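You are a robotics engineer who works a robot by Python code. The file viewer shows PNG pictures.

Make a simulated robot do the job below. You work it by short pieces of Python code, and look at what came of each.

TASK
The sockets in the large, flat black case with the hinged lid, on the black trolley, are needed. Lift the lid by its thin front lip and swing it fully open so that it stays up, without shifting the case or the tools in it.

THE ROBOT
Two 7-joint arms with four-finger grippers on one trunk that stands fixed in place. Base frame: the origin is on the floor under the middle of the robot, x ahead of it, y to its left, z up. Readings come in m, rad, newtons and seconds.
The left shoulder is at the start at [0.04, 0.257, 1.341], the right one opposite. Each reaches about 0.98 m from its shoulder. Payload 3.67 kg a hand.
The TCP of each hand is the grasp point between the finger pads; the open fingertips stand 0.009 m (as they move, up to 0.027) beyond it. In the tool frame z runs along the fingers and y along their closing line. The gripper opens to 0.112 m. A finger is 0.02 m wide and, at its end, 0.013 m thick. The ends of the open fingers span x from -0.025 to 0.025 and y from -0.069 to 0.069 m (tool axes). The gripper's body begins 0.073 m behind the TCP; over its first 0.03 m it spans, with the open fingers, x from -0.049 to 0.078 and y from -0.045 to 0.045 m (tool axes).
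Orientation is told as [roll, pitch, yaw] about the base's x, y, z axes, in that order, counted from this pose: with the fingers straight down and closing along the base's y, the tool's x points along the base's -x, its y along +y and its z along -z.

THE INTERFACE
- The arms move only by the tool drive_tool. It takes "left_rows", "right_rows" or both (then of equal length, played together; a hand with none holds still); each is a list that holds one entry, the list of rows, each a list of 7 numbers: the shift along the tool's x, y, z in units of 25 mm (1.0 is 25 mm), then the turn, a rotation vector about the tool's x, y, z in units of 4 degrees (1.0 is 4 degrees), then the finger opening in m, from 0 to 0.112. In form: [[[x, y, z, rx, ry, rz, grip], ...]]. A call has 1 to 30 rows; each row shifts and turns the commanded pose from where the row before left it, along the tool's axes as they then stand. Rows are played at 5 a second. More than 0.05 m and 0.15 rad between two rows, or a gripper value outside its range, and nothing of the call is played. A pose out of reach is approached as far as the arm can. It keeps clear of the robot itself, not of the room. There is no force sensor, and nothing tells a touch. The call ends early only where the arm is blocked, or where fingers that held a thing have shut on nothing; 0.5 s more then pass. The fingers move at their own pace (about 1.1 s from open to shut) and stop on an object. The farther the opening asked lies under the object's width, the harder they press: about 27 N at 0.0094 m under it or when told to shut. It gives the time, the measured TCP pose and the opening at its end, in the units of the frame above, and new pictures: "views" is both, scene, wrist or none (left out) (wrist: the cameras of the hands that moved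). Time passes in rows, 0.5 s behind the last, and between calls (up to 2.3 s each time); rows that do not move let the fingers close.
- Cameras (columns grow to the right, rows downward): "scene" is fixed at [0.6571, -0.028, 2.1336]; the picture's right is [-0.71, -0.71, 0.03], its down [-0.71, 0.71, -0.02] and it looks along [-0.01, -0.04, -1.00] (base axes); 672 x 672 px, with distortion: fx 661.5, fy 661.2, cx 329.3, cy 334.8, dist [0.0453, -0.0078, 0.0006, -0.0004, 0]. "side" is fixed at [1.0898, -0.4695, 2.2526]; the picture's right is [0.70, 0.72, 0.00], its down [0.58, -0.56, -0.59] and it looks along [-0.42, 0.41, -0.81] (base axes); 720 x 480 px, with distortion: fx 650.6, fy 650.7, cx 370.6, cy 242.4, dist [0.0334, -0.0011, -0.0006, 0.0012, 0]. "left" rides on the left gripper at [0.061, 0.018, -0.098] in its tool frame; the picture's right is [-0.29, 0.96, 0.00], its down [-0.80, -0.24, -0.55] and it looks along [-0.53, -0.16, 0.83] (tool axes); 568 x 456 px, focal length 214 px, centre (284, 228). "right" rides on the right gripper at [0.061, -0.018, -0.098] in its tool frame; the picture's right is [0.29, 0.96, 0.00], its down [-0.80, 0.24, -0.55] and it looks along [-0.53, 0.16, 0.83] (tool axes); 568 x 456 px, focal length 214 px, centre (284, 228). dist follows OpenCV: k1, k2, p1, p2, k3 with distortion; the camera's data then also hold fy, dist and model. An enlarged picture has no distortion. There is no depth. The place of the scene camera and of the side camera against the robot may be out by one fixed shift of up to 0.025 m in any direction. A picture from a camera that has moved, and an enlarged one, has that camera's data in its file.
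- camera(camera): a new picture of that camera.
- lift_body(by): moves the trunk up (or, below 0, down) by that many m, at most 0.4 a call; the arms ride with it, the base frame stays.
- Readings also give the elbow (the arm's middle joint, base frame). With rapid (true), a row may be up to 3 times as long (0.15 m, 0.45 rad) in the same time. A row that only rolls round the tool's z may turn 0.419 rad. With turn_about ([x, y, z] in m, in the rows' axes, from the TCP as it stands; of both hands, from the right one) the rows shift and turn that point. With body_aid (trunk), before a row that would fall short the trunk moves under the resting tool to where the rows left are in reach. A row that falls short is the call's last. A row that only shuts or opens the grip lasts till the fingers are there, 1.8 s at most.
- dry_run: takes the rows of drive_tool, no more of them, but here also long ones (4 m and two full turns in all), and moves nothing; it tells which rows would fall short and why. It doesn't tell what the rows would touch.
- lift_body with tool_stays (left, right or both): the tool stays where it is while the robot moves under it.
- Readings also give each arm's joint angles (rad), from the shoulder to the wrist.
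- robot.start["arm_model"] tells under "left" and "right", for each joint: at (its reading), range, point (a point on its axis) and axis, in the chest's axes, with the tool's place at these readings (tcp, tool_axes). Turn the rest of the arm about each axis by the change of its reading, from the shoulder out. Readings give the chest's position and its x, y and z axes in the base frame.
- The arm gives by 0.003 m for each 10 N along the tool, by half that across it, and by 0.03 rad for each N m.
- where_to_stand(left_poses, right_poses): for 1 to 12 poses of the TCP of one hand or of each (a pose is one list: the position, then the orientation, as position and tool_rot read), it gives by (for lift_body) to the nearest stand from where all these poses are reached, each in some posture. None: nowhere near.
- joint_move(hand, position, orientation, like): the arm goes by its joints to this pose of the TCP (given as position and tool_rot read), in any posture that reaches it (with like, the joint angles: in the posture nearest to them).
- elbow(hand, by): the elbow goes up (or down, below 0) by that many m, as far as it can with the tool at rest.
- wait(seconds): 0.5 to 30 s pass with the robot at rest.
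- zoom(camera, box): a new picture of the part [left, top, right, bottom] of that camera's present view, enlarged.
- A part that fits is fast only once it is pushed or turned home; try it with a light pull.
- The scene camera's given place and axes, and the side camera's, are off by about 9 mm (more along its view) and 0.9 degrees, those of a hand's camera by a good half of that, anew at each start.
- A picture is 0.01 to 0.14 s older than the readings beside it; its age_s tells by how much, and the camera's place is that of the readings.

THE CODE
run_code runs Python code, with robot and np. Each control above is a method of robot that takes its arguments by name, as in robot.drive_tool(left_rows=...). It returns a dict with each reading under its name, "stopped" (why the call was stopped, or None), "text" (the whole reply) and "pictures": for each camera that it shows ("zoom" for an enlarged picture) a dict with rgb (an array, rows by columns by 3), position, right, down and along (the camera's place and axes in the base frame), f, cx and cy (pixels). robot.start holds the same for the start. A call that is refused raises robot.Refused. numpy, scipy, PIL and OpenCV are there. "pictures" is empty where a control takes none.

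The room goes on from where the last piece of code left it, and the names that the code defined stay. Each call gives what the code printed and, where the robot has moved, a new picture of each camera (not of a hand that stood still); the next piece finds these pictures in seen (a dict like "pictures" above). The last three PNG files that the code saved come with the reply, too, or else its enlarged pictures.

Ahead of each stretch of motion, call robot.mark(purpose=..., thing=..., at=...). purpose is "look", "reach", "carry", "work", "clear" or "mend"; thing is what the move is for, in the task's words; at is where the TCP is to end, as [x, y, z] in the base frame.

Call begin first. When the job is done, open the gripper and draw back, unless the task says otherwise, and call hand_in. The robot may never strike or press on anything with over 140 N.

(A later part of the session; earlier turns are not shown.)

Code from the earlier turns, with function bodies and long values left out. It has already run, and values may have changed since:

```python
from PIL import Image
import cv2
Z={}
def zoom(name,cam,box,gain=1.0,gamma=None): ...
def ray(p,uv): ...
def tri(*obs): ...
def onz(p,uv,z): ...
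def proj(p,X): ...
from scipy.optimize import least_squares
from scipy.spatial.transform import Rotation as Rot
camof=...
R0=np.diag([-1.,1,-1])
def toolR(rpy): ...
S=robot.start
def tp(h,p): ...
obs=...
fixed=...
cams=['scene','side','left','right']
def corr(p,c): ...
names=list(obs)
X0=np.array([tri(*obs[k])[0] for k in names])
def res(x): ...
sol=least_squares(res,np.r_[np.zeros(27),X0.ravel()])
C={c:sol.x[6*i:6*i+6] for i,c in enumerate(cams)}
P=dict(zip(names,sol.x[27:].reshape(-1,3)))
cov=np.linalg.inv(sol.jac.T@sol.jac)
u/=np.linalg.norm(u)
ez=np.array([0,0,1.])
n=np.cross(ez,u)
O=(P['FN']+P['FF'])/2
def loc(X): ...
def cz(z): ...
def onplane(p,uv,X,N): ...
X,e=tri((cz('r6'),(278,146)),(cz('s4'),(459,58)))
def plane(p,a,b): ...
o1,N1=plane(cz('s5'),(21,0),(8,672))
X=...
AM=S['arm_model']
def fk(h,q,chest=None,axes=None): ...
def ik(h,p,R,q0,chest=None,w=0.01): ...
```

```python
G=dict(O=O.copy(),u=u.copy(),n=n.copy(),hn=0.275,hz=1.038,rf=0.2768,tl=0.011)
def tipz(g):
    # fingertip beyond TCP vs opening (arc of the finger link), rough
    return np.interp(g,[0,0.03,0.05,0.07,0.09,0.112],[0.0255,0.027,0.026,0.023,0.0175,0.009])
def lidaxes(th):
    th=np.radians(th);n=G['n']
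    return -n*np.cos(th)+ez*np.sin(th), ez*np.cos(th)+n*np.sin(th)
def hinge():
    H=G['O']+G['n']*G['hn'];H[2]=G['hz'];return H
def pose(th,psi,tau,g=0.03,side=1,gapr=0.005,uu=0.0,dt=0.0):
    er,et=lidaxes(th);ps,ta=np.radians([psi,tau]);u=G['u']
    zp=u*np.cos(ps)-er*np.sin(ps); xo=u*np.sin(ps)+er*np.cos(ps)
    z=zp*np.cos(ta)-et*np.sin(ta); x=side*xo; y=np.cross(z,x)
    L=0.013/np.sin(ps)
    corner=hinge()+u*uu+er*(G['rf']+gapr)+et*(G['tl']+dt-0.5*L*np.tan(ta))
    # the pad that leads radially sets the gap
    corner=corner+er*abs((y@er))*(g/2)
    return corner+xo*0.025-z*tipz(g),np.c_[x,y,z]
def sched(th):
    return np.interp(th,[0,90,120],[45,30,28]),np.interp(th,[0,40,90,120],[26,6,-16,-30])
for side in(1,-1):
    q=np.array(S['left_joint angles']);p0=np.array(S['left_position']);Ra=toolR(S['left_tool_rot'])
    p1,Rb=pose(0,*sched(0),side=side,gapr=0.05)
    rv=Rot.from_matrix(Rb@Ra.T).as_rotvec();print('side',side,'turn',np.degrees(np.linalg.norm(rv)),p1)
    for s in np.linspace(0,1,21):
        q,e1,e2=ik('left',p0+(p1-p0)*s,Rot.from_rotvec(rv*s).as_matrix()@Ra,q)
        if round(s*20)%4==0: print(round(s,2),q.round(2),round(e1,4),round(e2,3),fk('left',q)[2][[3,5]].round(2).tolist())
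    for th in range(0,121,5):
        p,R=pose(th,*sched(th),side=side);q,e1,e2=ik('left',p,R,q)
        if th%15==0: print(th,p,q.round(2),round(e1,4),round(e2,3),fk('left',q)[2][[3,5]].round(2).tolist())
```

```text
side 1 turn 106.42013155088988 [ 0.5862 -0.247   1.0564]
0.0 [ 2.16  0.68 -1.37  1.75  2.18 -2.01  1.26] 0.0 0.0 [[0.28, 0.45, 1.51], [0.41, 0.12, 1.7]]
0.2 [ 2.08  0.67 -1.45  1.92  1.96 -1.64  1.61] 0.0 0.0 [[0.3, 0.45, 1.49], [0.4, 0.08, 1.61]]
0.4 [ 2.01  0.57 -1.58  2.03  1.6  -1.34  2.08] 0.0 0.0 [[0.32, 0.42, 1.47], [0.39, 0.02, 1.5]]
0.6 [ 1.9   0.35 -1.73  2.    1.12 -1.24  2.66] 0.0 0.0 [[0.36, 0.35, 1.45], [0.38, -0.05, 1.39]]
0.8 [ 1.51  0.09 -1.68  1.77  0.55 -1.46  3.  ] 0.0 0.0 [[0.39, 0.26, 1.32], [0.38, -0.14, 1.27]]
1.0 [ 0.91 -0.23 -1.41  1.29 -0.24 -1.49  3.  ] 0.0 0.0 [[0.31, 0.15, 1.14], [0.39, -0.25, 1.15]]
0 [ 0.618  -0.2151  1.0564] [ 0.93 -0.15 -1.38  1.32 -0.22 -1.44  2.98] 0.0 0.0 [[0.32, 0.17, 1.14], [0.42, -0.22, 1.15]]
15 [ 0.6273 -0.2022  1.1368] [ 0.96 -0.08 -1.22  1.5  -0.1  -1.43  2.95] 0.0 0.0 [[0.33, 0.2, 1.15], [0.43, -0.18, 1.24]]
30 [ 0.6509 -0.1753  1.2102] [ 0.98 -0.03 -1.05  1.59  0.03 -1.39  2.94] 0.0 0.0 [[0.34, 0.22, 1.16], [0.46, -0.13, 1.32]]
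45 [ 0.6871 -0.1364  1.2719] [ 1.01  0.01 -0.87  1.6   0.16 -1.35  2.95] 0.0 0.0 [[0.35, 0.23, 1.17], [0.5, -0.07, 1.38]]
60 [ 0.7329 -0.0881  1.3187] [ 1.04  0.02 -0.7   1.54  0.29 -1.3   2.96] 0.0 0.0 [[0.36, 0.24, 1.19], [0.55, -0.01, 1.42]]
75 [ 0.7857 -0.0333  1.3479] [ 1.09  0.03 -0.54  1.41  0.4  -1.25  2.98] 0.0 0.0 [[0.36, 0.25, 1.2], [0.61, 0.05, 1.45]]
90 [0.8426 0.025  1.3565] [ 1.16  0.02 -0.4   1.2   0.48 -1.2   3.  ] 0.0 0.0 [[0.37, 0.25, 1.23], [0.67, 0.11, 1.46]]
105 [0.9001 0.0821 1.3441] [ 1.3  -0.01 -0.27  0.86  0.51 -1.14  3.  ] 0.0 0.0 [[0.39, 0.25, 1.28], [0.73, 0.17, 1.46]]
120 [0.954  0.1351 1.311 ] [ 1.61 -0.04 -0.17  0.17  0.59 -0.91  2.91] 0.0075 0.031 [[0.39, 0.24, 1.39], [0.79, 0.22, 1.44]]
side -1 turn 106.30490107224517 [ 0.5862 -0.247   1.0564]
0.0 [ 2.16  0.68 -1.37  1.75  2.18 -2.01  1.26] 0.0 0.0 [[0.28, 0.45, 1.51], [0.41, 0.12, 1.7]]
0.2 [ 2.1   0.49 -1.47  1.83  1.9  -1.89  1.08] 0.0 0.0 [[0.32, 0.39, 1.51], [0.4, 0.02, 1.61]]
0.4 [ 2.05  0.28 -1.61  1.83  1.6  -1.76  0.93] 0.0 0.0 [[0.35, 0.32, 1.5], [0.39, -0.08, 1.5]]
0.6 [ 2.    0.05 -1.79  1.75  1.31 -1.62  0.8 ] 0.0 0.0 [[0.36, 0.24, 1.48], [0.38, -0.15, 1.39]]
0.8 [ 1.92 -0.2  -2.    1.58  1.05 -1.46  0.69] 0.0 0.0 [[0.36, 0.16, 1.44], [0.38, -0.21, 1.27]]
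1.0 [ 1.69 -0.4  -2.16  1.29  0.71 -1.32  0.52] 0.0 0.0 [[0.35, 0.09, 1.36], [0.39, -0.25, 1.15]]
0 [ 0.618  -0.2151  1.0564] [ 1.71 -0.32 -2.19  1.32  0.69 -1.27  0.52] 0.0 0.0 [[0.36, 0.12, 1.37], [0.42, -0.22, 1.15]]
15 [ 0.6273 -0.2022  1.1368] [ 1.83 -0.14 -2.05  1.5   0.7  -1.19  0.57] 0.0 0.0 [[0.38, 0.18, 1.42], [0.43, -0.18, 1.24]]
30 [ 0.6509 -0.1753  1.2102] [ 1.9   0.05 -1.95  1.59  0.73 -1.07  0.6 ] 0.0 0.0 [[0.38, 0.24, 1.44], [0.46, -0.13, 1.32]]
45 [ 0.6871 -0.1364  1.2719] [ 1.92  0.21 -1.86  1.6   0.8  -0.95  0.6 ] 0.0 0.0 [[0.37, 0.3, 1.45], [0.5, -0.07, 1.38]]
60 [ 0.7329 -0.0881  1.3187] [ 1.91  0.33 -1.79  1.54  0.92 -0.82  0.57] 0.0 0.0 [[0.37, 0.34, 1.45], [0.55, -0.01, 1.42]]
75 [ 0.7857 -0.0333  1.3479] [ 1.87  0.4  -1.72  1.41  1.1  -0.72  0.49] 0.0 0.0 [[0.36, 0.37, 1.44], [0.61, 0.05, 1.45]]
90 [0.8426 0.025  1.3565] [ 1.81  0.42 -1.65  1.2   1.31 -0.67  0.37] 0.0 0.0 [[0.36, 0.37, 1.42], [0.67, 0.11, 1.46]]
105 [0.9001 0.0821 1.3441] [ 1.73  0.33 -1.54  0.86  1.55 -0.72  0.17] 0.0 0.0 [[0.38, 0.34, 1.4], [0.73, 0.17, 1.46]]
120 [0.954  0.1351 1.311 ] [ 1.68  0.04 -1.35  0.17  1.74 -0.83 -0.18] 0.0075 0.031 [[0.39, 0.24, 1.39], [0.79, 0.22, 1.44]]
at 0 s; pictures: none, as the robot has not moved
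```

```python
def sched(th):
    return np.interp(th,[0,45,90,120],[46,42,37,36]),np.interp(th,[0,30,60,90,105,120],[24,12,2,-12,-22,-34])
def mkrows(start,poses):
    p,R=start;rows=[]
    for pp,RR,g in poses:
        rows.append([float(v) for v in np.r_[R.T@(pp-p)/0.025,Rot.from_matrix(R.T@RR).as_rotvec()/np.radians(4),g]]);p,R=pp,RR
    return rows
def stat(rows):
    r=np.array(rows);print(len(r),'max step',np.linalg.norm(r[:,:3],axis=1).max()*0.025,np.linalg.norm(r[:,3:6],axis=1).max()*np.radians(4))
cmd=(np.array(S['left_position']),toolR(S['left_tool_rot']))
g0=0.036
p1,R1=pose(0,*sched(0),g=g0,side=-1,gapr=0.035)
p0,Ra=cmd;rv=Rot.from_matrix(R1@Ra.T).as_rotvec()
c1=np.array([0.46,0.13,1.14]);c2=p1+np.array([-0.05,0.0,0.13])
app=[];q=np.array(S['left_joint angles'])
rf=np.array([tp('right',[a,b,c]) for a in(-.025,.025) for b in(-.075,.075) for c in(.009,-.04,-.08)])
def segd(a,b,X):
    t=np.clip(((X-a)@(b-a))/((b-a)@(b-a)),0,1);return np.linalg.norm(X-(a+t[:,None]*(b-a)),axis=1).min()
N=24
for i in range(1,N+1):
    t=i/N;s=t*t*(3-2*t)
    p=(1-s)**3*p0+3*s*(1-s)**2*c1+3*s*s*(1-s)*c2+s**3*p1
    R=Rot.from_rotvec(rv*s).as_matrix()@Ra;g=float(np.interp(t,[0.2,0.6],[0.112,g0]))
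    app.append((p,R,g));q,_,_=ik('left',p,R,q);J=fk('left',q)[2]
    if i%2==0: print(i,loc(p).round(3),'wrist',J[5].round(2),'to right hand',round(min(segd(J[3],J[5],rf),segd(J[5],p,rf)),3),'cam',loc(p+R@[.08,.018,-.098]).round(3))
rows=mkrows(cmd,app);stat(rows)
print(robot.dry_run(left_rows=[rows])['text'])
test=app[2::3]+[(*pose(th,*sched(th),g=g0,side=-1),g0) for th in [0,10,20,30,40,50,60,70,80,90,95,100,104,108,112,116,120]]
print(robot.dry_run(left_rows=[mkrows(cmd,test)])['text'])
```

```text
2 [-0.381  0.049  1.455] wrist [0.41 0.12 1.68] to right hand 0.22 cam [-0.452  0.005  1.552]
4 [-0.372  0.052  1.406] wrist [0.41 0.1  1.63] to right hand 0.207 cam [-0.446  0.007  1.5  ]
6 [-0.351  0.05   1.343] wrist [0.4  0.07 1.56] to right hand 0.174 cam [-0.429  0.004  1.433]
8 [-0.312  0.038  1.281] wrist [0.4  0.02 1.49] to right hand 0.126 cam [-0.398 -0.008  1.365]
10 [-0.258  0.016  1.229] wrist [ 0.39 -0.04  1.43] to right hand 0.087 cam [-0.35  -0.028  1.306]
12 [-0.194 -0.013  1.188] wrist [ 0.39 -0.11  1.37] to right hand 0.112 cam [-0.293 -0.052  1.259]
14 [-0.129 -0.043  1.158] wrist [ 0.38 -0.17  1.32] to right hand 0.137 cam [-0.234 -0.075  1.222]
16 [-0.074 -0.065  1.131] wrist [ 0.38 -0.22  1.27] to right hand 0.152 cam [-0.184 -0.09   1.192]
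18 [-0.034 -0.078  1.106] wrist [ 0.39 -0.24  1.23] to right hand 0.165 cam [-0.147 -0.095  1.164]
20 [-0.011 -0.081  1.082] wrist [ 0.39 -0.25  1.19] to right hand 0.181 cam [-0.125 -0.091  1.139]
22 [-0.001 -0.079  1.063] wrist [ 0.39 -0.24  1.16] to right hand 0.203 cam [-0.116 -0.084  1.12 ]
24 [ 0.001 -0.077  1.056] wrist [ 0.39 -0.24  1.15] to right hand 0.21 cam [-0.114 -0.081  1.112]
24 max step 0.04065033907142757 0.11592479752077878
every row is in reach
left hand would fall short: row 23, 24, 25 (row 23: the arm is stretched; short by 0.003 m and 0.0 rad; no clear posture reaches the last pose from here; with body_aid the robot looks for a place from which the rows are in reach)
at 0 s; pictures: scene, side
```

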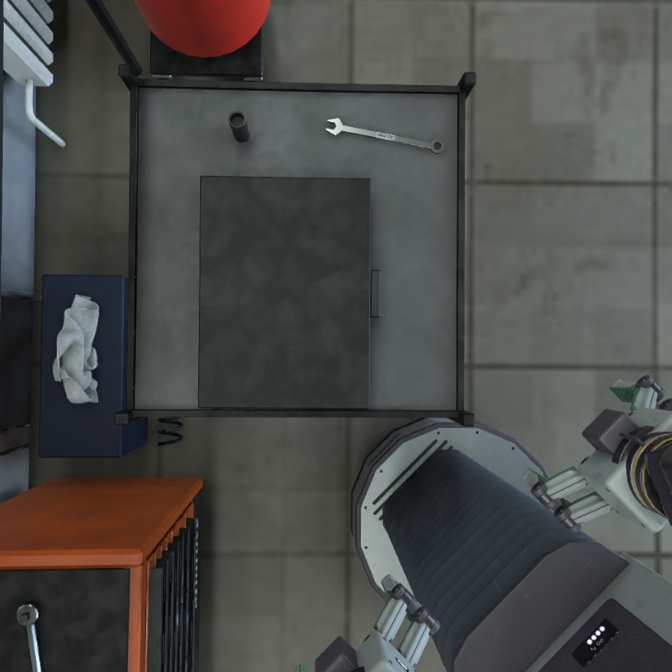

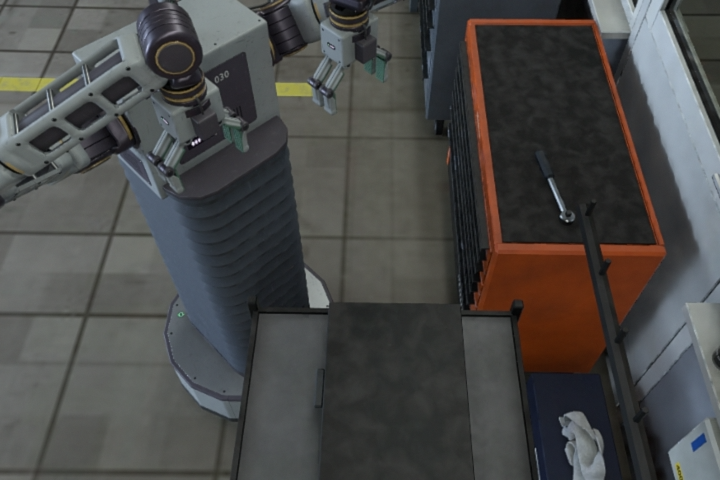

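```python
UU=-0.005
p1,R1=pose(0,*sched(0),g=g0,side=-1,gapr=0.035,uu=UU-0.02)
w0=p0-0.2215*Ra[:,2];w1=p1-0.2215*R1[:,2]
c1=np.array([0.41,0.15,1.30]);c2=w1+np.array([0.0,0.01,0.15])
app=[];q=np.array(S['left_joint angles']);N=26
sm=lambda t:(lambda t:t*t*(3-2*t))(min(max(t,0),1))
for i in range(1,N+1):
    t=i/N;s=sm(t)
    w=(1-s)**3*w0+3*s*(1-s)**2*c1+3*s*s*(1-s)*c2+s**3*w1
    R=Rot.from_rotvec(rv*sm(t/0.8)).as_matrix()@Ra;g=float(np.interp(t,[0.2,0.6],[0.112,g0]))
    p=w+0.2215*R[:,2]
    app.append((p,R,g));q,_,_=ik('left',p,R,q);J=fk('left',q)[2]
    if i%2==0: print(i,loc(p).round(3),'wrist',J[5].round(2),'to right hand',round(min(segd(J[3],J[5],rf),segd(J[5],p,rf)),3),'cam',loc(p+R@[.08,.018,-.098]).round(3),q.round(2))
rows=mkrows(cmd,app);stat(rows)
print(robot.dry_run(left_rows=[rows])['text'])
for th in range(0,111,10):
    p,R=pose(th,*sched(th),g=g0,side=-1,uu=UU);q,_,_=ik('left',p,R,q);J=fk('left',q)[2]
    print(th,round(min(segd(J[3],J[5],rf),segd(J[5],p,rf)),3),loc(J[5]),q.round(2))
```

```text
2 [-0.384  0.055  1.455] wrist [0.41 0.12 1.68] to right hand 0.225 cam [-0.455  0.011  1.552] [ 2.14  0.7  -1.38  1.8   2.13 -1.99  1.22]
4 [-0.383  0.074  1.405] wrist [0.41 0.12 1.63] to right hand 0.226 cam [-0.458  0.028  1.498] [ 2.08  0.75 -1.42  1.91  2.   -1.94  1.11]
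6 [-0.372  0.095  1.341] wrist [0.41 0.11 1.56] to right hand 0.214 cam [-0.454  0.048  1.428] [ 2.02  0.78 -1.49  2.04  1.8  -1.87  0.98]
8 [-0.345  0.107  1.279] wrist [0.41 0.09 1.48] to right hand 0.19 cam [-0.435  0.062  1.358] [ 1.96  0.75 -1.59  2.11  1.55 -1.77  0.86]
10 [-0.3    0.104  1.228] wrist [0.4  0.05 1.41] to right hand 0.166 cam [-0.398  0.064  1.3  ] [ 1.92  0.64 -1.71  2.12  1.29 -1.69  0.78]
12 [-0.24   0.083  1.192] wrist [ 0.4  -0.01  1.35] to right hand 0.162 cam [-0.345  0.05   1.257] [ 1.89  0.46 -1.82  2.06  1.07 -1.62  0.73]
14 [-0.175  0.047  1.169] wrist [ 0.39 -0.07  1.31] to right hand 0.181 cam [-0.285  0.023  1.229] [ 1.87  0.25 -1.91  1.94  0.91 -1.58  0.67]
16 [-0.115  0.005  1.151] wrist [ 0.39 -0.12  1.27] to right hand 0.191 cam [-0.228 -0.01   1.208] [ 1.85  0.05 -1.97  1.8   0.79 -1.53  0.6 ]
18 [-0.068 -0.034  1.132] wrist [ 0.38 -0.17  1.23] to right hand 0.195 cam [-0.182 -0.041  1.189] [ 1.81 -0.12 -2.02  1.65  0.71 -1.48  0.54]
20 [-0.039 -0.06   1.109] wrist [ 0.38 -0.2   1.2 ] to right hand 0.201 cam [-0.154 -0.064  1.166] [ 1.77 -0.23 -2.07  1.53  0.66 -1.44  0.52]
22 [-0.028 -0.072  1.083] wrist [ 0.38 -0.22  1.17] to right hand 0.212 cam [-0.143 -0.076  1.139] [ 1.71 -0.29 -2.1   1.45  0.64 -1.43  0.53]
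24 [-0.025 -0.076  1.063] wrist [ 0.38 -0.22  1.15] to right hand 0.222 cam [-0.139 -0.08   1.12 ] [ 1.68 -0.31 -2.13  1.41  0.62 -1.42  0.54]
26 [-0.024 -0.077  1.056] wrist [ 0.38 -0.22  1.15] to right hand 0.226 cam [-0.139 -0.081  1.112] [ 1.66 -0.32 -2.14  1.39  0.61 -1.41  0.55]
26 max step 0.039382328791643474 0.13395403701450972
every row is in reach
0 0.231 [-0.1445 -0.1926  1.1459] [ 1.65 -0.3  -2.15  1.32  0.61 -1.34  0.51]
10 0.206 [-0.1519 -0.1709  1.2106] [ 1.74 -0.19 -2.04  1.45  0.64 -1.29  0.53]
20 0.177 [-0.1585 -0.1401  1.2707] [ 1.8  -0.07 -1.95  1.53  0.69 -1.23  0.53]
30 0.148 [-0.1644 -0.1011  1.3251] [ 1.83  0.05 -1.86  1.57  0.75 -1.16  0.52]
40 0.128 [-0.1692 -0.0531  1.3746] [ 1.85  0.16 -1.79  1.57  0.84 -1.08  0.48]
50 0.136 [-0.1737  0.0013  1.4157] [ 1.85  0.25 -1.72  1.54  0.95 -1.    0.42]
60 0.176 [-0.1779  0.0608  1.4476] [ 1.83  0.32 -1.65  1.47  1.08 -0.94  0.34]
70 0.228 [-0.1812  0.1181  1.4688] [ 1.81  0.36 -1.59  1.37  1.19 -0.89  0.27]
80 0.283 [-0.1832  0.177   1.4826] [ 1.78  0.38 -1.53  1.24  1.3  -0.87  0.2 ]
90 0.334 [-0.1838  0.2367  1.4882] [ 1.74  0.36 -1.47  1.07  1.42 -0.86  0.11]
100 0.364 [-0.1786  0.2886  1.4882] [ 1.72  0.29 -1.43  0.84  1.5  -0.89  0.04]
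110 0.356 [-0.1699  0.3382  1.482 ] [ 1.71  0.12 -1.37  0.44  1.58 -0.94 -0.11]
at 0 s; pictures: scene, side
```

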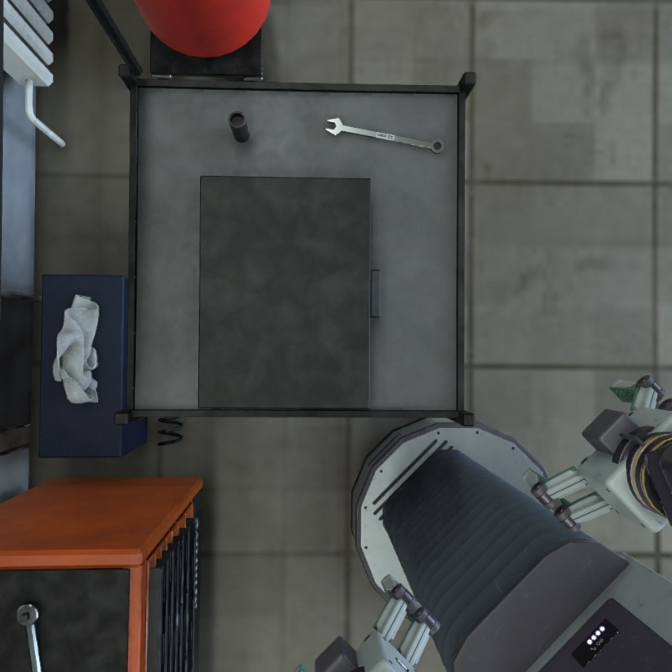

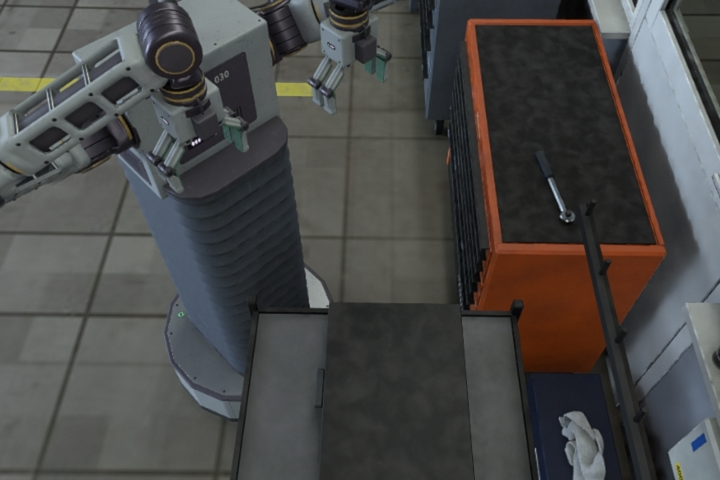

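```python
LOG=[]
def go(poses,**kw):
    global cmd,last
    rows=mkrows(cmd,poses);stat(rows)
    r=robot.drive_tool(left_rows=[rows],**kw);last=r;LOG.append(r)
    cmd=(poses[-1][0].copy(),poses[-1][1].copy())
    print(r['text']);print('stopped',r['stopped'])
    print('err',np.array(r['left_position'])-cmd[0],Rot.from_matrix(toolR(r['left_tool_rot'])@cmd[1].T).as_rotvec())
    return r
robot.mark(purpose='reach',thing='thin front lip of the case lid',at=[float(v) for v in p1])
r=go(app)
```

```text
26 max step 0.039382328791643474 0.13395403701450972
time_s: 6.2
left_position: [0.5785, -0.2173, 1.0578]
left_tool_rot: [1.154, 0.002, -1.553]
left_finger_gap: 0.0361
left_joint angles: [1.529, -0.236, -2.007, 1.426, 0.442, -1.499, 0.436]
left_elbow: [0.3737, 0.1454, 1.3154]
right_position: [0.3929, -0.1755, 1.4939]
right_tool_rot: [0.001, 0.001, 0.0]
right_finger_gap: 0.1121
right_joint angles: [2.344, 0.813, -1.508, 1.806, -0.855, 2.011, -1.965]
right_elbow: [0.2285, -0.492, 1.5283]
left joints allow a turn about the tool's z of: [1.396, -3.316]
trunk travel left (down, up): [-0.461, 0.052]
chest position: [0.0053, -0.0029, 1.3408]
chest axes: [[1.0, 0.0, -0.0043], [0.0, 1.0, 0.002], [0.0043, -0.002, 1.0]]
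stopped None
err [-0.0005  0.0022  0.002 ] [ 0.002 -0.002 -0.001]
at 6 s; pictures: scene, left, side
```

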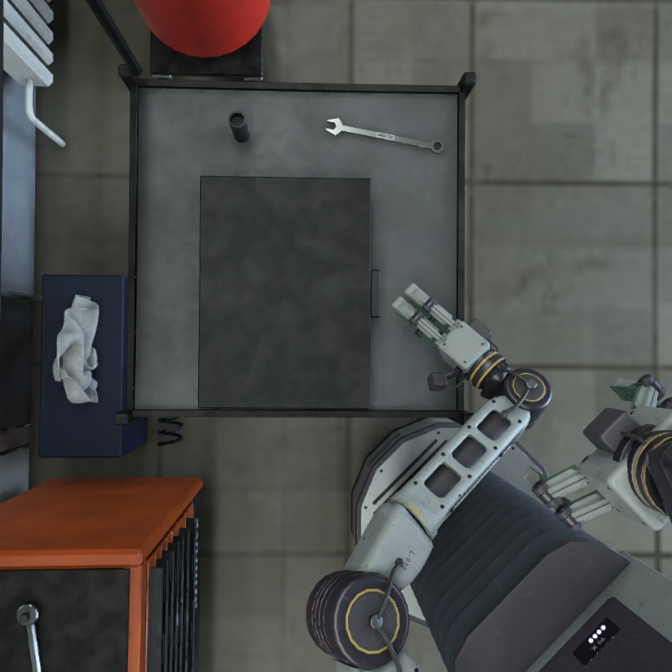

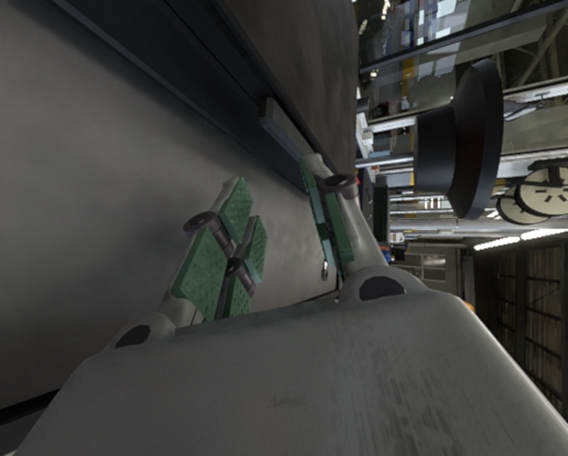

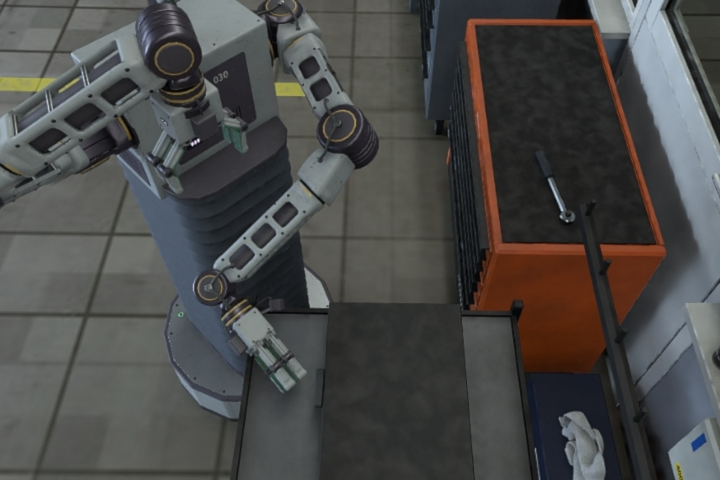

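```python
def meas(r=None):
    r=r or last;return np.array(r['left_position']),toolR(r['left_tool_rot'])
Rs=toolR(S['left_tool_rot']);CL=np.r_[Rs.T@C['left'][:3],Rs.T@C['left'][3:]]
ZC={}
def zc(name,cam,box,gain=1.5,gamma=None):
    p=zoom(name,cam,box,gain,gamma);camof[name]=cam
    if cam=='left':
        R=meas()[1];ZC[name]=corr(p,np.r_[R@CL[:3],R@CL[3:]])
    else: ZC[name]=corr(p,C[cam])
    return ZC[name]
def lidpt(th,uu,r,t):
    er,et=lidaxes(th);return hinge()+G['u']*uu+er*r+et*t
def overlay(name,th):
    im=np.array(Image.open(name+'.png'));p=ZC[name];pp,R=meas();g=last['left_finger_gap']
    def dot(X,c):
        a=proj(p,X)
        if np.abs(a).max()<5000: cv2.circle(im,(int(round(a[0])),int(round(a[1]))),2,c,-1)
    for a in(-.04,.04):
        for b in(.2768,.2948):
            for c in(.006,.016): dot(lidpt(th,a,b,c),(255,0,0))
    for a in(-.1863,.1863):
        for b in(.0017,.275): dot(lidpt(th,a,b,.022),(0,255,255))
    for a in(-.025,-.005,.005,.025):
        for b in(-g/2,g/2): dot(pp+R@[a,b,tipz(g)],(255,255,0))
    Image.fromarray(im).save(name+'.png')
zc('a1','left',[190,80,390,280],2.0,0.8);overlay('a1',0)
zc('a2','scene',[350,250,462,362],1.5);overlay('a2',0)
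zc('a3','side',[240,335,360,415],1.5);overlay('a3',0)
```

```text
at 6 s; pictures: a1.png, a2.png, a3.png
```

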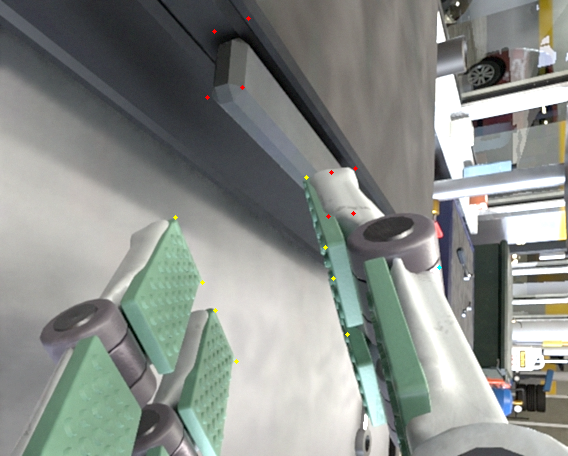

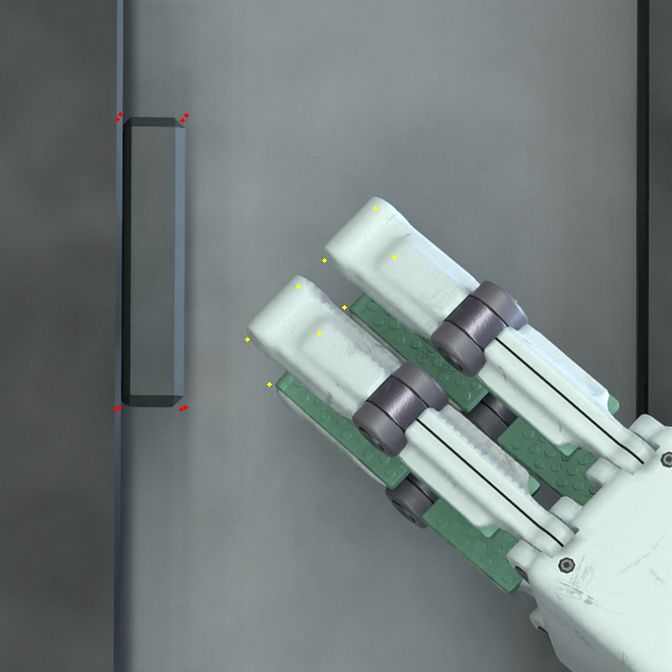

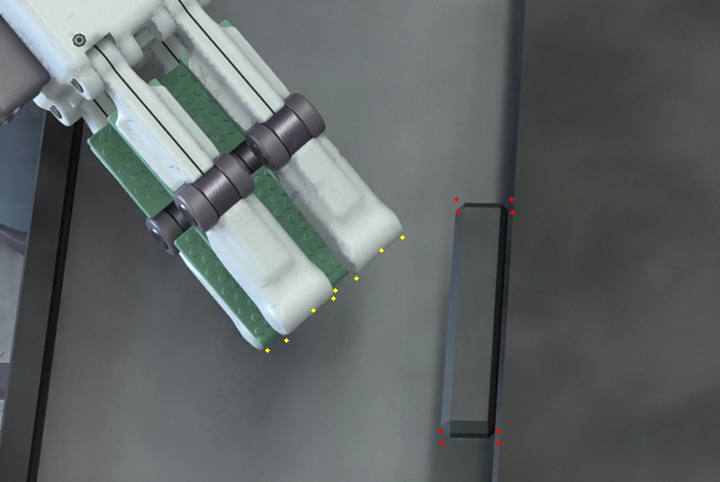

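```python
def tipz(g): return np.interp(g,[0,0.02,0.036,0.05,0.07,0.09,0.112],[0.027,0.0265,0.0255,0.024,0.0207,0.016,0.009])
def pose_in(th,psi,tau,g,gapr,t,uu):
    # pose set by the leading corner of the pad that is under the lip
    er,et=lidaxes(th);ps,ta=np.radians([psi,tau]);u=G['u']
    zp=u*np.cos(ps)-er*np.sin(ps); xo=u*np.sin(ps)+er*np.cos(ps)
    z=zp*np.cos(ta)-et*np.sin(ta); x=-xo; R=np.c_[x,np.cross(z,x),z]
    return lidpt(th,uu,G['rf']+gapr,t)-R@[0.025,-g/2,tipz(g)],R,g
def lerp(a,b,s):
    return a[0]+(b[0]-a[0])*s,Rot.from_rotvec(Rot.from_matrix(b[1]@a[1].T).as_rotvec()*s).as_matrix()@a[1],a[2]+(b[2]-a[2])*s
pp,R=meas();print(loc(pp+R@[.025,-.018,tipz(.036)]))
cmd=(pp,cmd[1])
UU=-0.003
ent=pose_in(0,46,20,g0,0.0045,-0.006,UU)
a=(*cmd,g0)
ps=[lerp(a,ent,s) for s in(0.15,0.42,0.7,0.9,1.0)]
for p_,R_,g_ in ps: print(loc(p_+R_@[.025,-.018,tipz(.036)]),loc(p_+R_@[.025,.018,tipz(.036)]))
robot.mark(purpose='reach',thing='thin front lip of the case lid',at=[float(v) for v in ent[0]])
r=go(ps)
zc('a1','left',[190,80,390,280],2.0,0.8);overlay('a1',0)
zc('a2','scene',[350,250,462,362],1.5);overlay('a2',0)
zc('a3','side',[240,335,360,415],1.5);overlay('a3',0)
```

```text
[-0.0327 -0.0468  1.0311]
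[-0.0283 -0.0408  1.0311] [-0.0184 -0.0305  1.0642]
[-0.0203 -0.0298  1.0314] [-0.0108 -0.02    1.0647]
[-0.0119 -0.0185  1.0317] [-0.0029 -0.0091  1.0652]
[-0.006  -0.0104  1.0319] [ 0.0027 -0.0013  1.0656]
[-0.003  -0.0063  1.032 ] [0.0056 0.0026 1.0658]
5 max step 0.01358100923718633 0.01954768762233661
time_s: 7.7
left_position: [0.6262, -0.2104, 1.0561]
left_tool_rot: [1.222, -0.001, -1.551]
left_finger_gap: 0.0361
left_joint angles: [1.511, -0.236, -2.037, 1.314, 0.374, -1.422, 0.429]
left_elbow: [0.3766, 0.1455, 1.3076]
right_position: [0.3928, -0.1753, 1.4939]
right_tool_rot: [0.001, 0.001, 0.0]
right_finger_gap: 0.1121
right_joint angles: [2.344, 0.813, -1.506, 1.806, -0.855, 2.011, -1.965]
right_elbow: [0.2285, -0.492, 1.5283]
left joints allow a turn about the tool's z of: [3.665, -3.316]
trunk travel left (down, up): [-0.461, 0.052]
chest position: [0.0055, -0.0028, 1.3408]
chest axes: [[1.0, 0.0, -0.0044], [0.0, 1.0, 0.0019], [0.0044, -0.0019, 1.0]]
stopped None
err [-0.0002 -0.0008 -0.0015] [-0.001  -0.0003  0.001 ]
at 8 s; pictures: scene, left, side, a1.png, a2.png, a3.png
```

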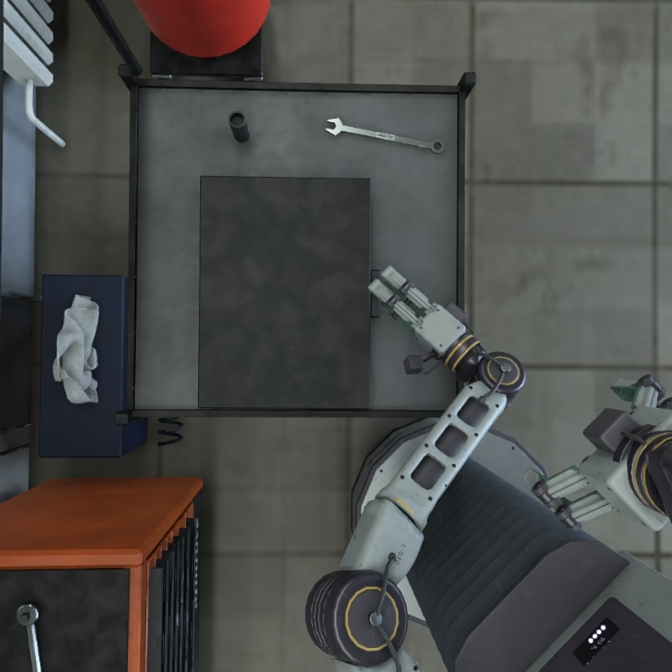

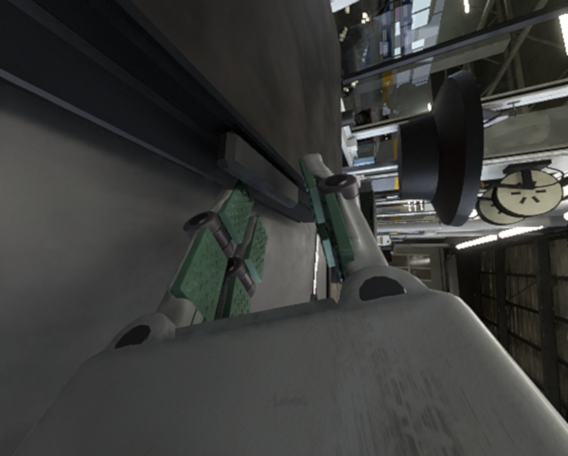

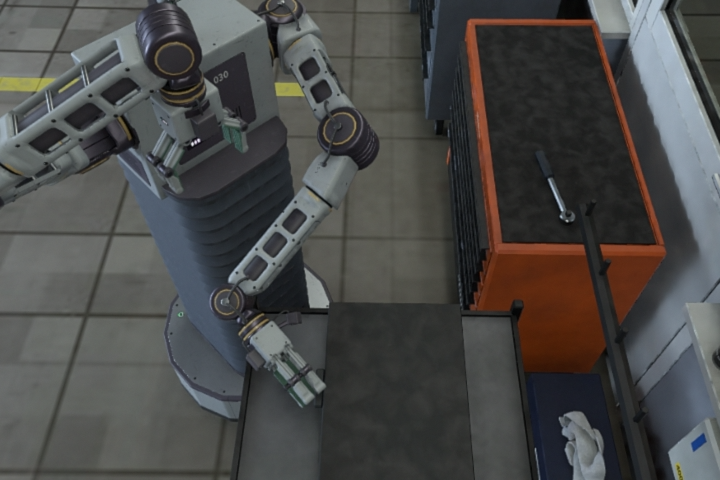

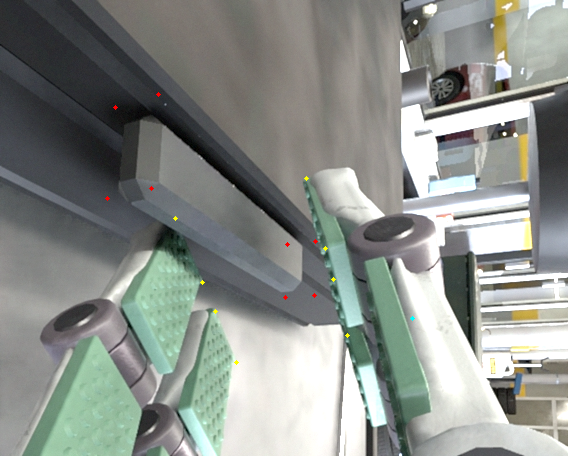

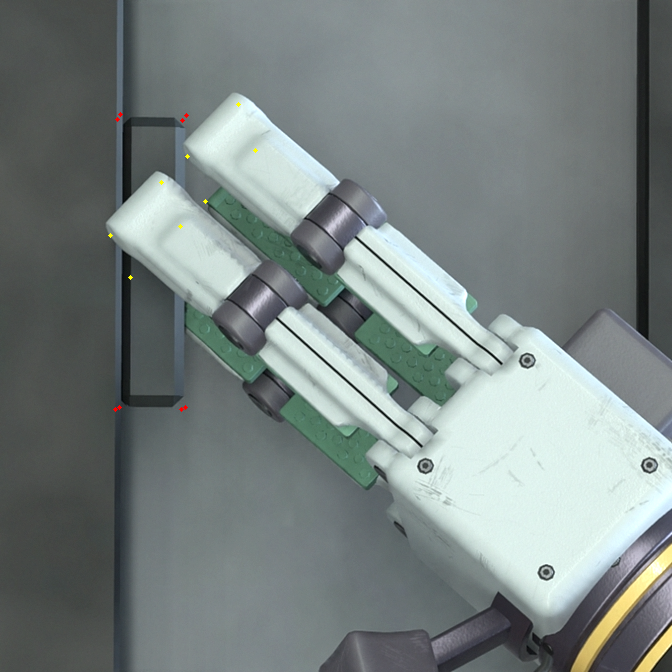

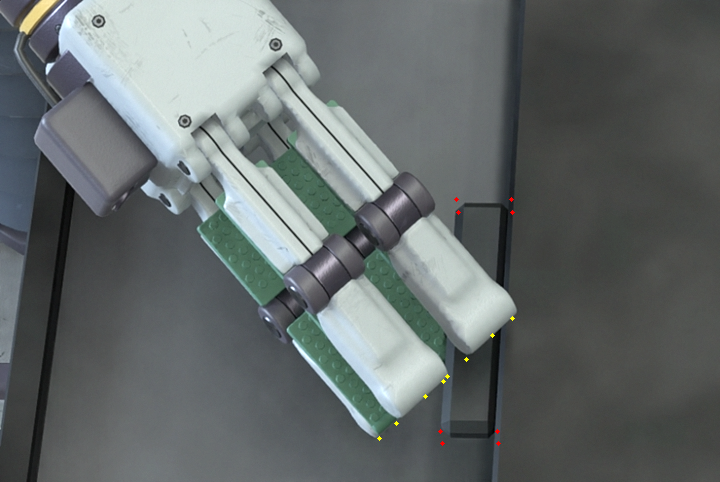

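```python
def sched(th):
    return np.interp(th,[0,45,90,120],[46,42,38,36]),np.interp(th,[0,30,60,90,105,120],[20,12,2,-12,-22,-34])
def tc(psi,tau): return 0.006-max(0,0.010/np.sin(np.radians(psi))*np.tan(np.radians(tau)))
def arc(th,g=g0,gapr=0.0045,t=None):
    ps_,ta=sched(th);return pose_in(th,ps_,ta,g,gapr,tc(ps_,ta) if t is None else t,UU)
ps=[arc(0,t=-0.003),arc(0,t=0.0005)]+[arc(th) for th in(1,2.5,5,8,11.5,15,18,20)]
robot.mark(purpose='work',thing='case lid, lifted by its front lip',at=[float(v) for v in ps[-1][0]])
r=go(ps)
zc('a1','left',[190,80,390,280],2.0,0.8);overlay('a1',20)
zc('a2','scene',[330,250,442,362],1.5);overlay('a2',20)
zc('a3','scene',[150,150,430,430],1.8);overlay('a3',20)
```

```text
10 max step 0.01906036119143087 0.05121974672415354
time_s: 10.1
left_position: [0.6411, -0.1913, 1.1694]
left_tool_rot: [1.064, -0.253, -1.547]
left_finger_gap: 0.0364
left_joint angles: [1.665, -0.009, -1.805, 1.538, 0.553, -1.323, 0.421]
left_elbow: [0.3897, 0.2224, 1.3643]
right_position: [0.3927, -0.1756, 1.4955]
right_tool_rot: [-0.001, 0.001, 0.0]
right_finger_gap: 0.1121
right_joint angles: [2.349, 0.808, -1.504, 1.796, -0.853, 2.018, -1.967]
right_elbow: [0.2269, -0.4878, 1.5254]
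left joints allow a turn about the tool's z of: [2.967, -3.316]
trunk travel left (down, up): [-0.461, 0.052]
chest position: [0.006, -0.0015, 1.3374]
chest axes: [[1.0, 0.0, -0.0042], [0.0, 1.0, 0.0015], [0.0042, -0.0015, 1.0]]
stopped None
err [-0.0019 -0.002  -0.0003] [-0.0054  0.002   0.0044]
at 10 s; pictures: scene, left, side, a1.png, a2.png, a3.png
```

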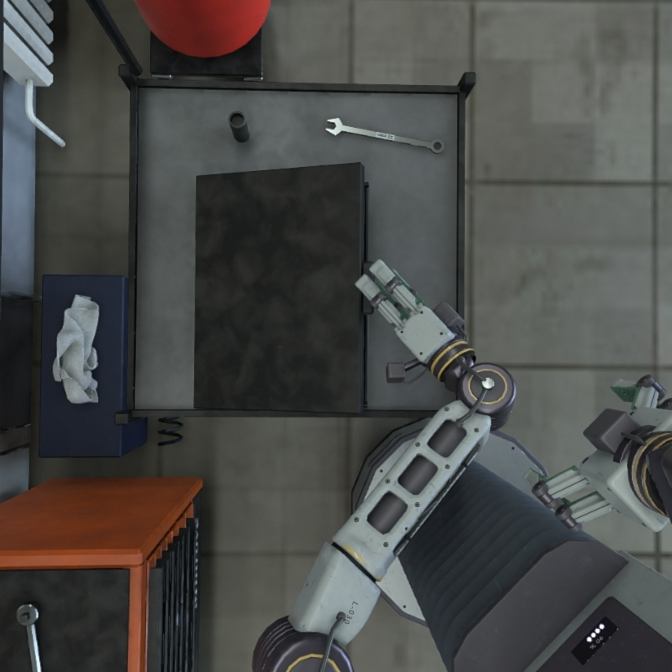

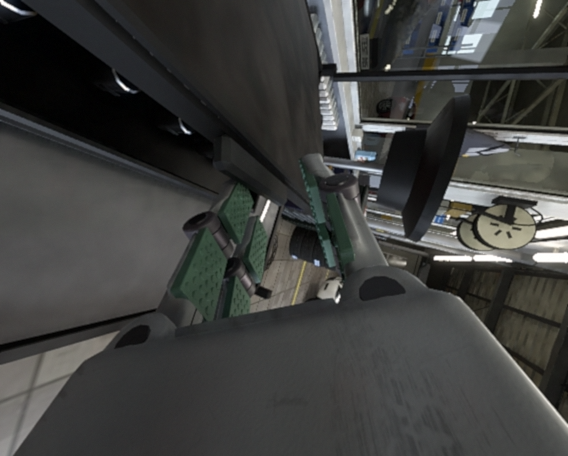

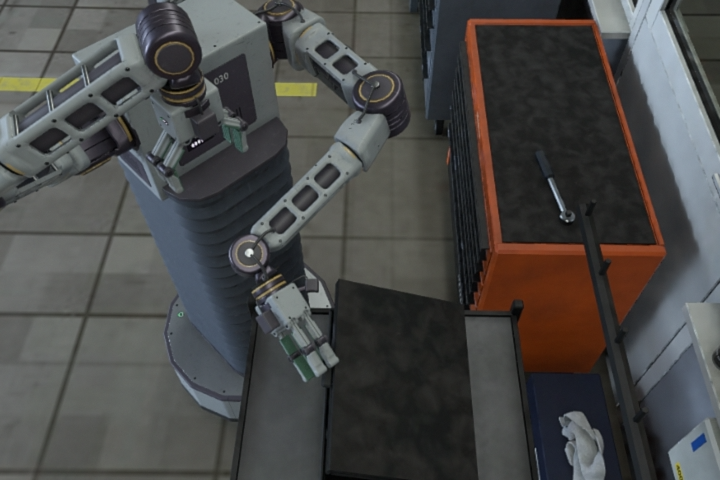

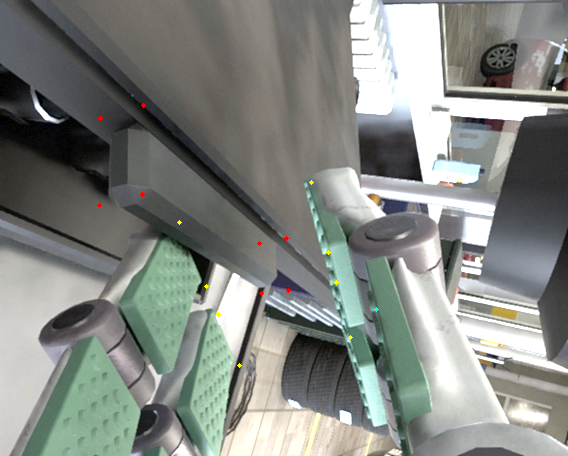

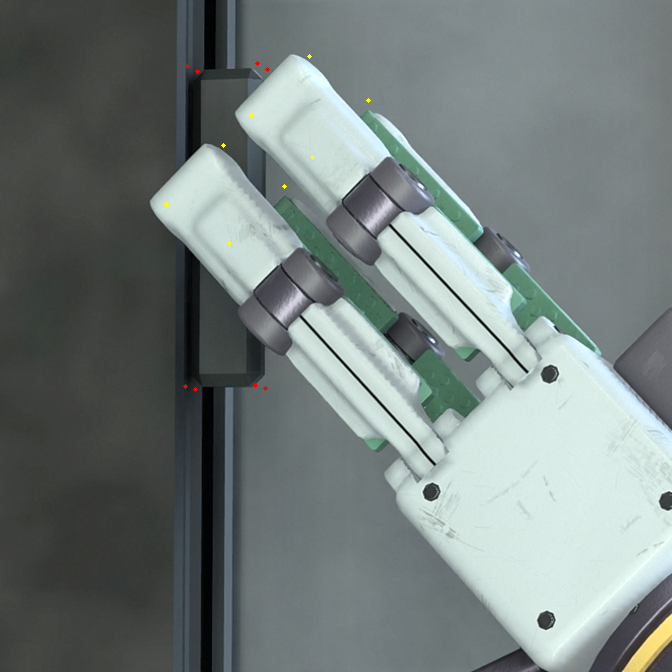

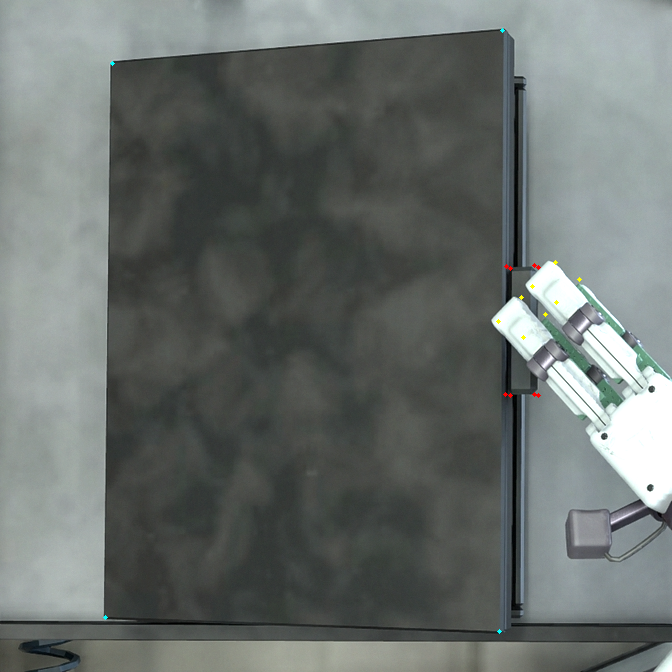

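```python
sh=np.array([0.046,0.255,1.34])
def wd(p,R): return np.linalg.norm(p-0.2215*R[:,2]-sh)
print('limit ref',[round(wd(*pose(th,36.3,np.interp(th,[105,120],[-22,-34]),g=g0,side=-1)),4) for th in(108,112)])
for th in(85,90,95,100,105,110,115,120):
    print(th,[(ta,round(wd(*pose_in(th,33,ta,g0,0.004,0.016-0.036,UU)[:2]),3)) for ta in(0,-5,-10,-15,-20,-25,-30,-35)])
```

```text
limit ref [np.float64(0.7378), np.float64(0.7525)]
85 [(0, np.float64(0.658)), (-5, np.float64(0.646)), (-10, np.float64(0.636)), (-15, np.float64(0.627)), (-20, np.float64(0.621)), (-25, np.float64(0.617)), (-30, np.float64(0.614)), (-35, np.float64(0.614))]
90 [(0, np.float64(0.68)), (-5, np.float64(0.667)), (-10, np.float64(0.656)), (-15, np.float64(0.647)), (-20, np.float64(0.64)), (-25, np.float64(0.634)), (-30, np.float64(0.631)), (-35, np.float64(0.63))]
95 [(0, np.float64(0.702)), (-5, np.float64(0.689)), (-10, np.float64(0.678)), (-15, np.float64(0.668)), (-20, np.float64(0.66)), (-25, np.float64(0.654)), (-30, np.float64(0.65)), (-35, np.float64(0.647))]
100 [(0, np.float64(0.725)), (-5, np.float64(0.712)), (-10, np.float64(0.7)), (-15, np.float64(0.69)), (-20, np.float64(0.681)), (-25, np.float64(0.674)), (-30, np.float64(0.669)), (-35, np.float64(0.666))]
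105 [(0, np.float64(0.748)), (-5, np.float64(0.735)), (-10, np.float64(0.723)), (-15, np.float64(0.712)), (-20, np.float64(0.703)), (-25, np.float64(0.696)), (-30, np.float64(0.69)), (-35, np.float64(0.687))]
110 [(0, np.float64(0.771)), (-5, np.float64(0.758)), (-10, np.float64(0.746)), (-15, np.float64(0.735)), (-20, np.float64(0.726)), (-25, np.float64(0.718)), (-30, np.float64(0.712)), (-35, np.float64(0.708))]
115 [(0, np.float64(0.794)), (-5, np.float64(0.781)), (-10, np.float64(0.769)), (-15, np.float64(0.758)), (-20, np.float64(0.749)), (-25, np.float64(0.741)), (-30, np.float64(0.734)), (-35, np.float64(0.73))]
120 [(0, np.float64(0.817)), (-5, np.float64(0.804)), (-10, np.float64(0.792)), (-15, np.float64(0.782)), (-20, np.float64(0.772)), (-25, np.float64(0.764)), (-30, np.float64(0.757)), (-35, np.float64(0.752))]
at 10 s; pictures: none, as the robot has not moved
```

```python
def sched(th):
    return np.interp(th,[0,20,80,90,120],[46,44.22,34,33,33]),np.interp(th,[0,20,60,80,90,100,105,110,115],[20,14.67,4,-1,-4,-8,-12,-20,-30])
ths=[21,23.5,27.5,32,37,42,47,52,57,62,66.5,70.5,74,76]
ps=[arc(th) for th in ths]
d=robot.dry_run(left_rows=[mkrows(cmd,ps)]);print(d['text'])
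if 'every row' in d['text']:
    robot.mark(purpose='work',thing='case lid, swung open by its front lip',at=[float(v) for v in ps[-1][0]])
    r=go(ps)
    zc('a1','left',[190,80,390,280],2.0,0.8);overlay('a1',76)
    zc('a2','scene',[150,230,310,390],1.5);overlay('a2',76)
    zc('a3','scene',[110,110,450,450],1.5);overlay('a3',76)
```

```text
every row is in reach
14 max step 0.027437995589741516 0.07707322659220257
time_s: 13.2
left_position: [0.7999, -0.0178, 1.3489]
left_tool_rot: [0.409, -0.927, -1.116]
left_finger_gap: 0.0361
left_joint angles: [1.621, 0.41, -1.311, 1.292, 1.255, -0.897, 0.035]
left_elbow: [0.3757, 0.3675, 1.3636]
right_position: [0.3932, -0.1755, 1.4952]
right_tool_rot: [-0.001, 0.001, 0.0]
right_finger_gap: 0.1121
right_joint angles: [2.346, 0.817, -1.506, 1.806, -0.855, 2.012, -1.967]
right_elbow: [0.23, -0.491, 1.5297]
left joints allow a turn about the tool's z of: [2.967, -3.491]
trunk travel left (down, up): [-0.461, 0.052]
chest position: [0.0064, -0.0017, 1.3402]
chest axes: [[1.0, 0.0, -0.0048], [0.0, 1.0, 0.0006], [0.0048, -0.0006, 1.0]]
stopped None
err [-0.0001  0.0003 -0.0019] [-0.0039  0.0008  0.0012]
at 13 s; pictures: scene, left, side, a1.png, a2.png, a3.png
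```

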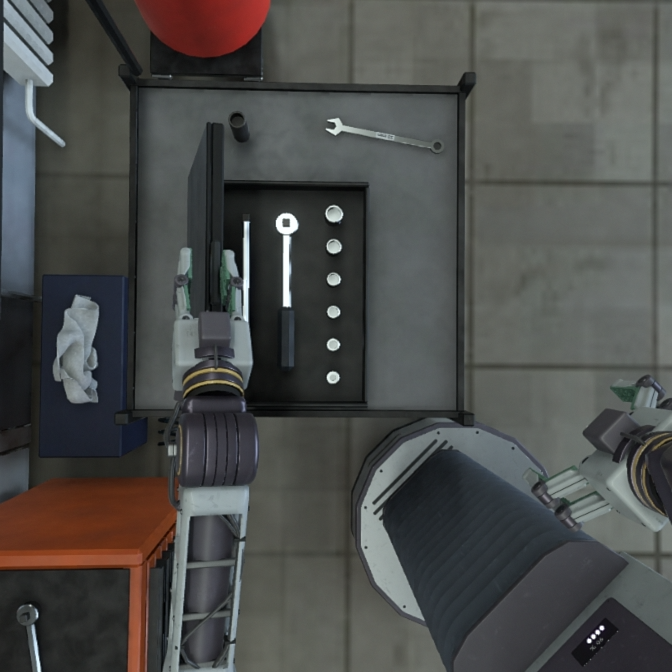

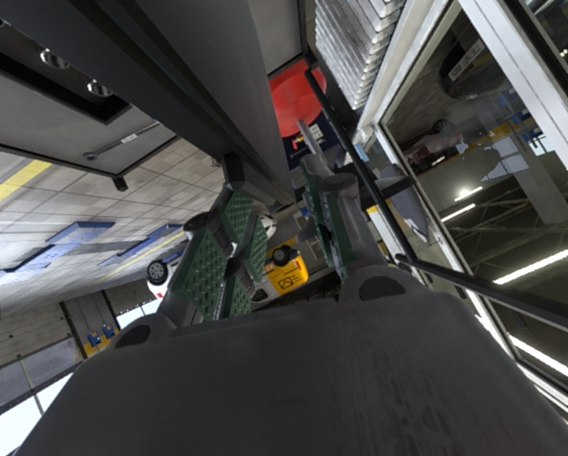

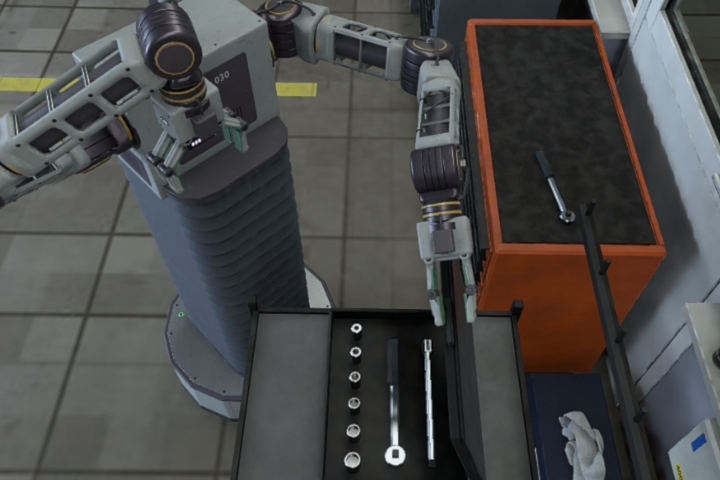

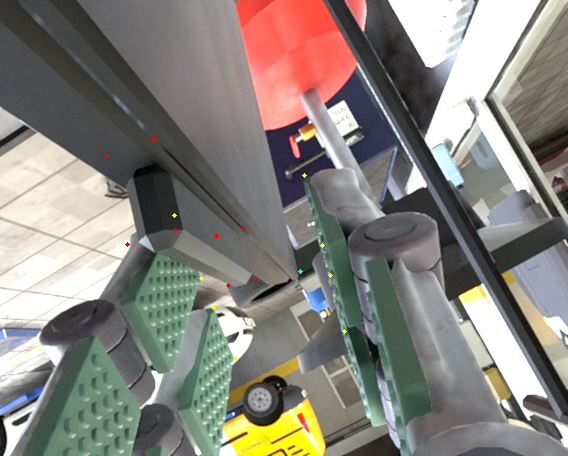

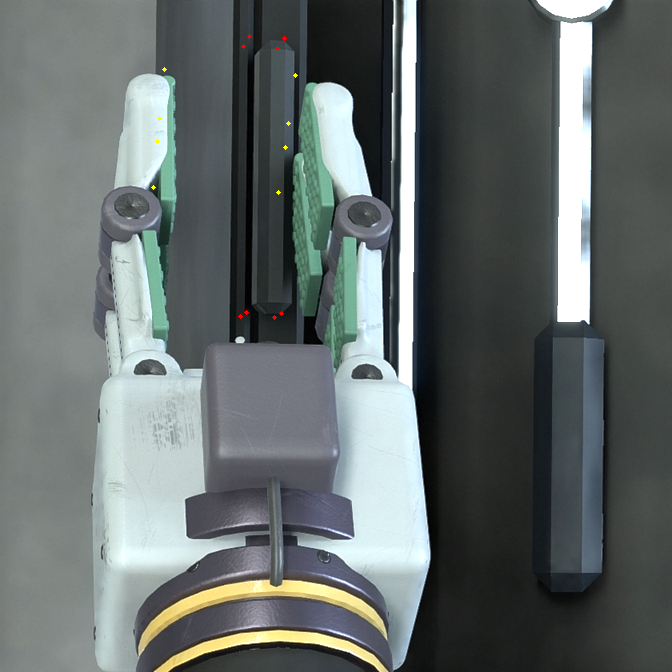

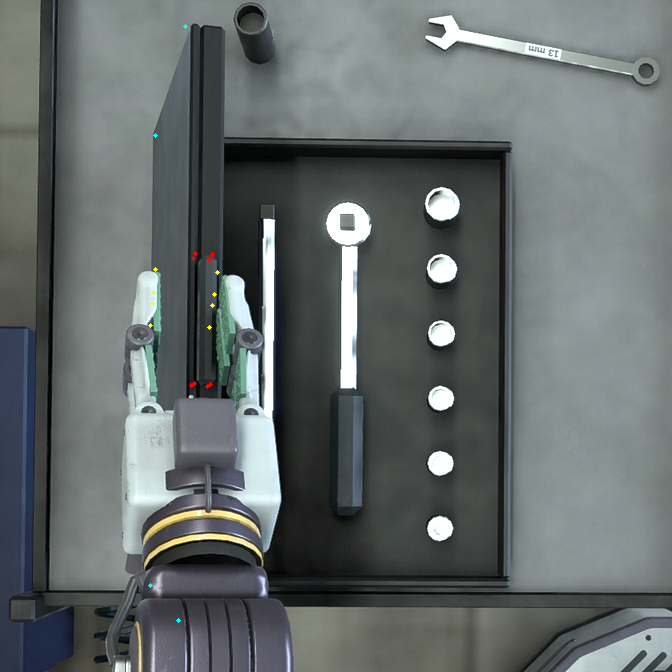

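```python
zc('b1','left',[200,130,300,210],2.5,0.8)
zc('b2','left',[368,200,568,360],2.0,0.8)
zc('b3','side',[400,260,520,340],2.0)
```

```text
at 13 s; pictures: b1.png, b2.png, b3.png
```

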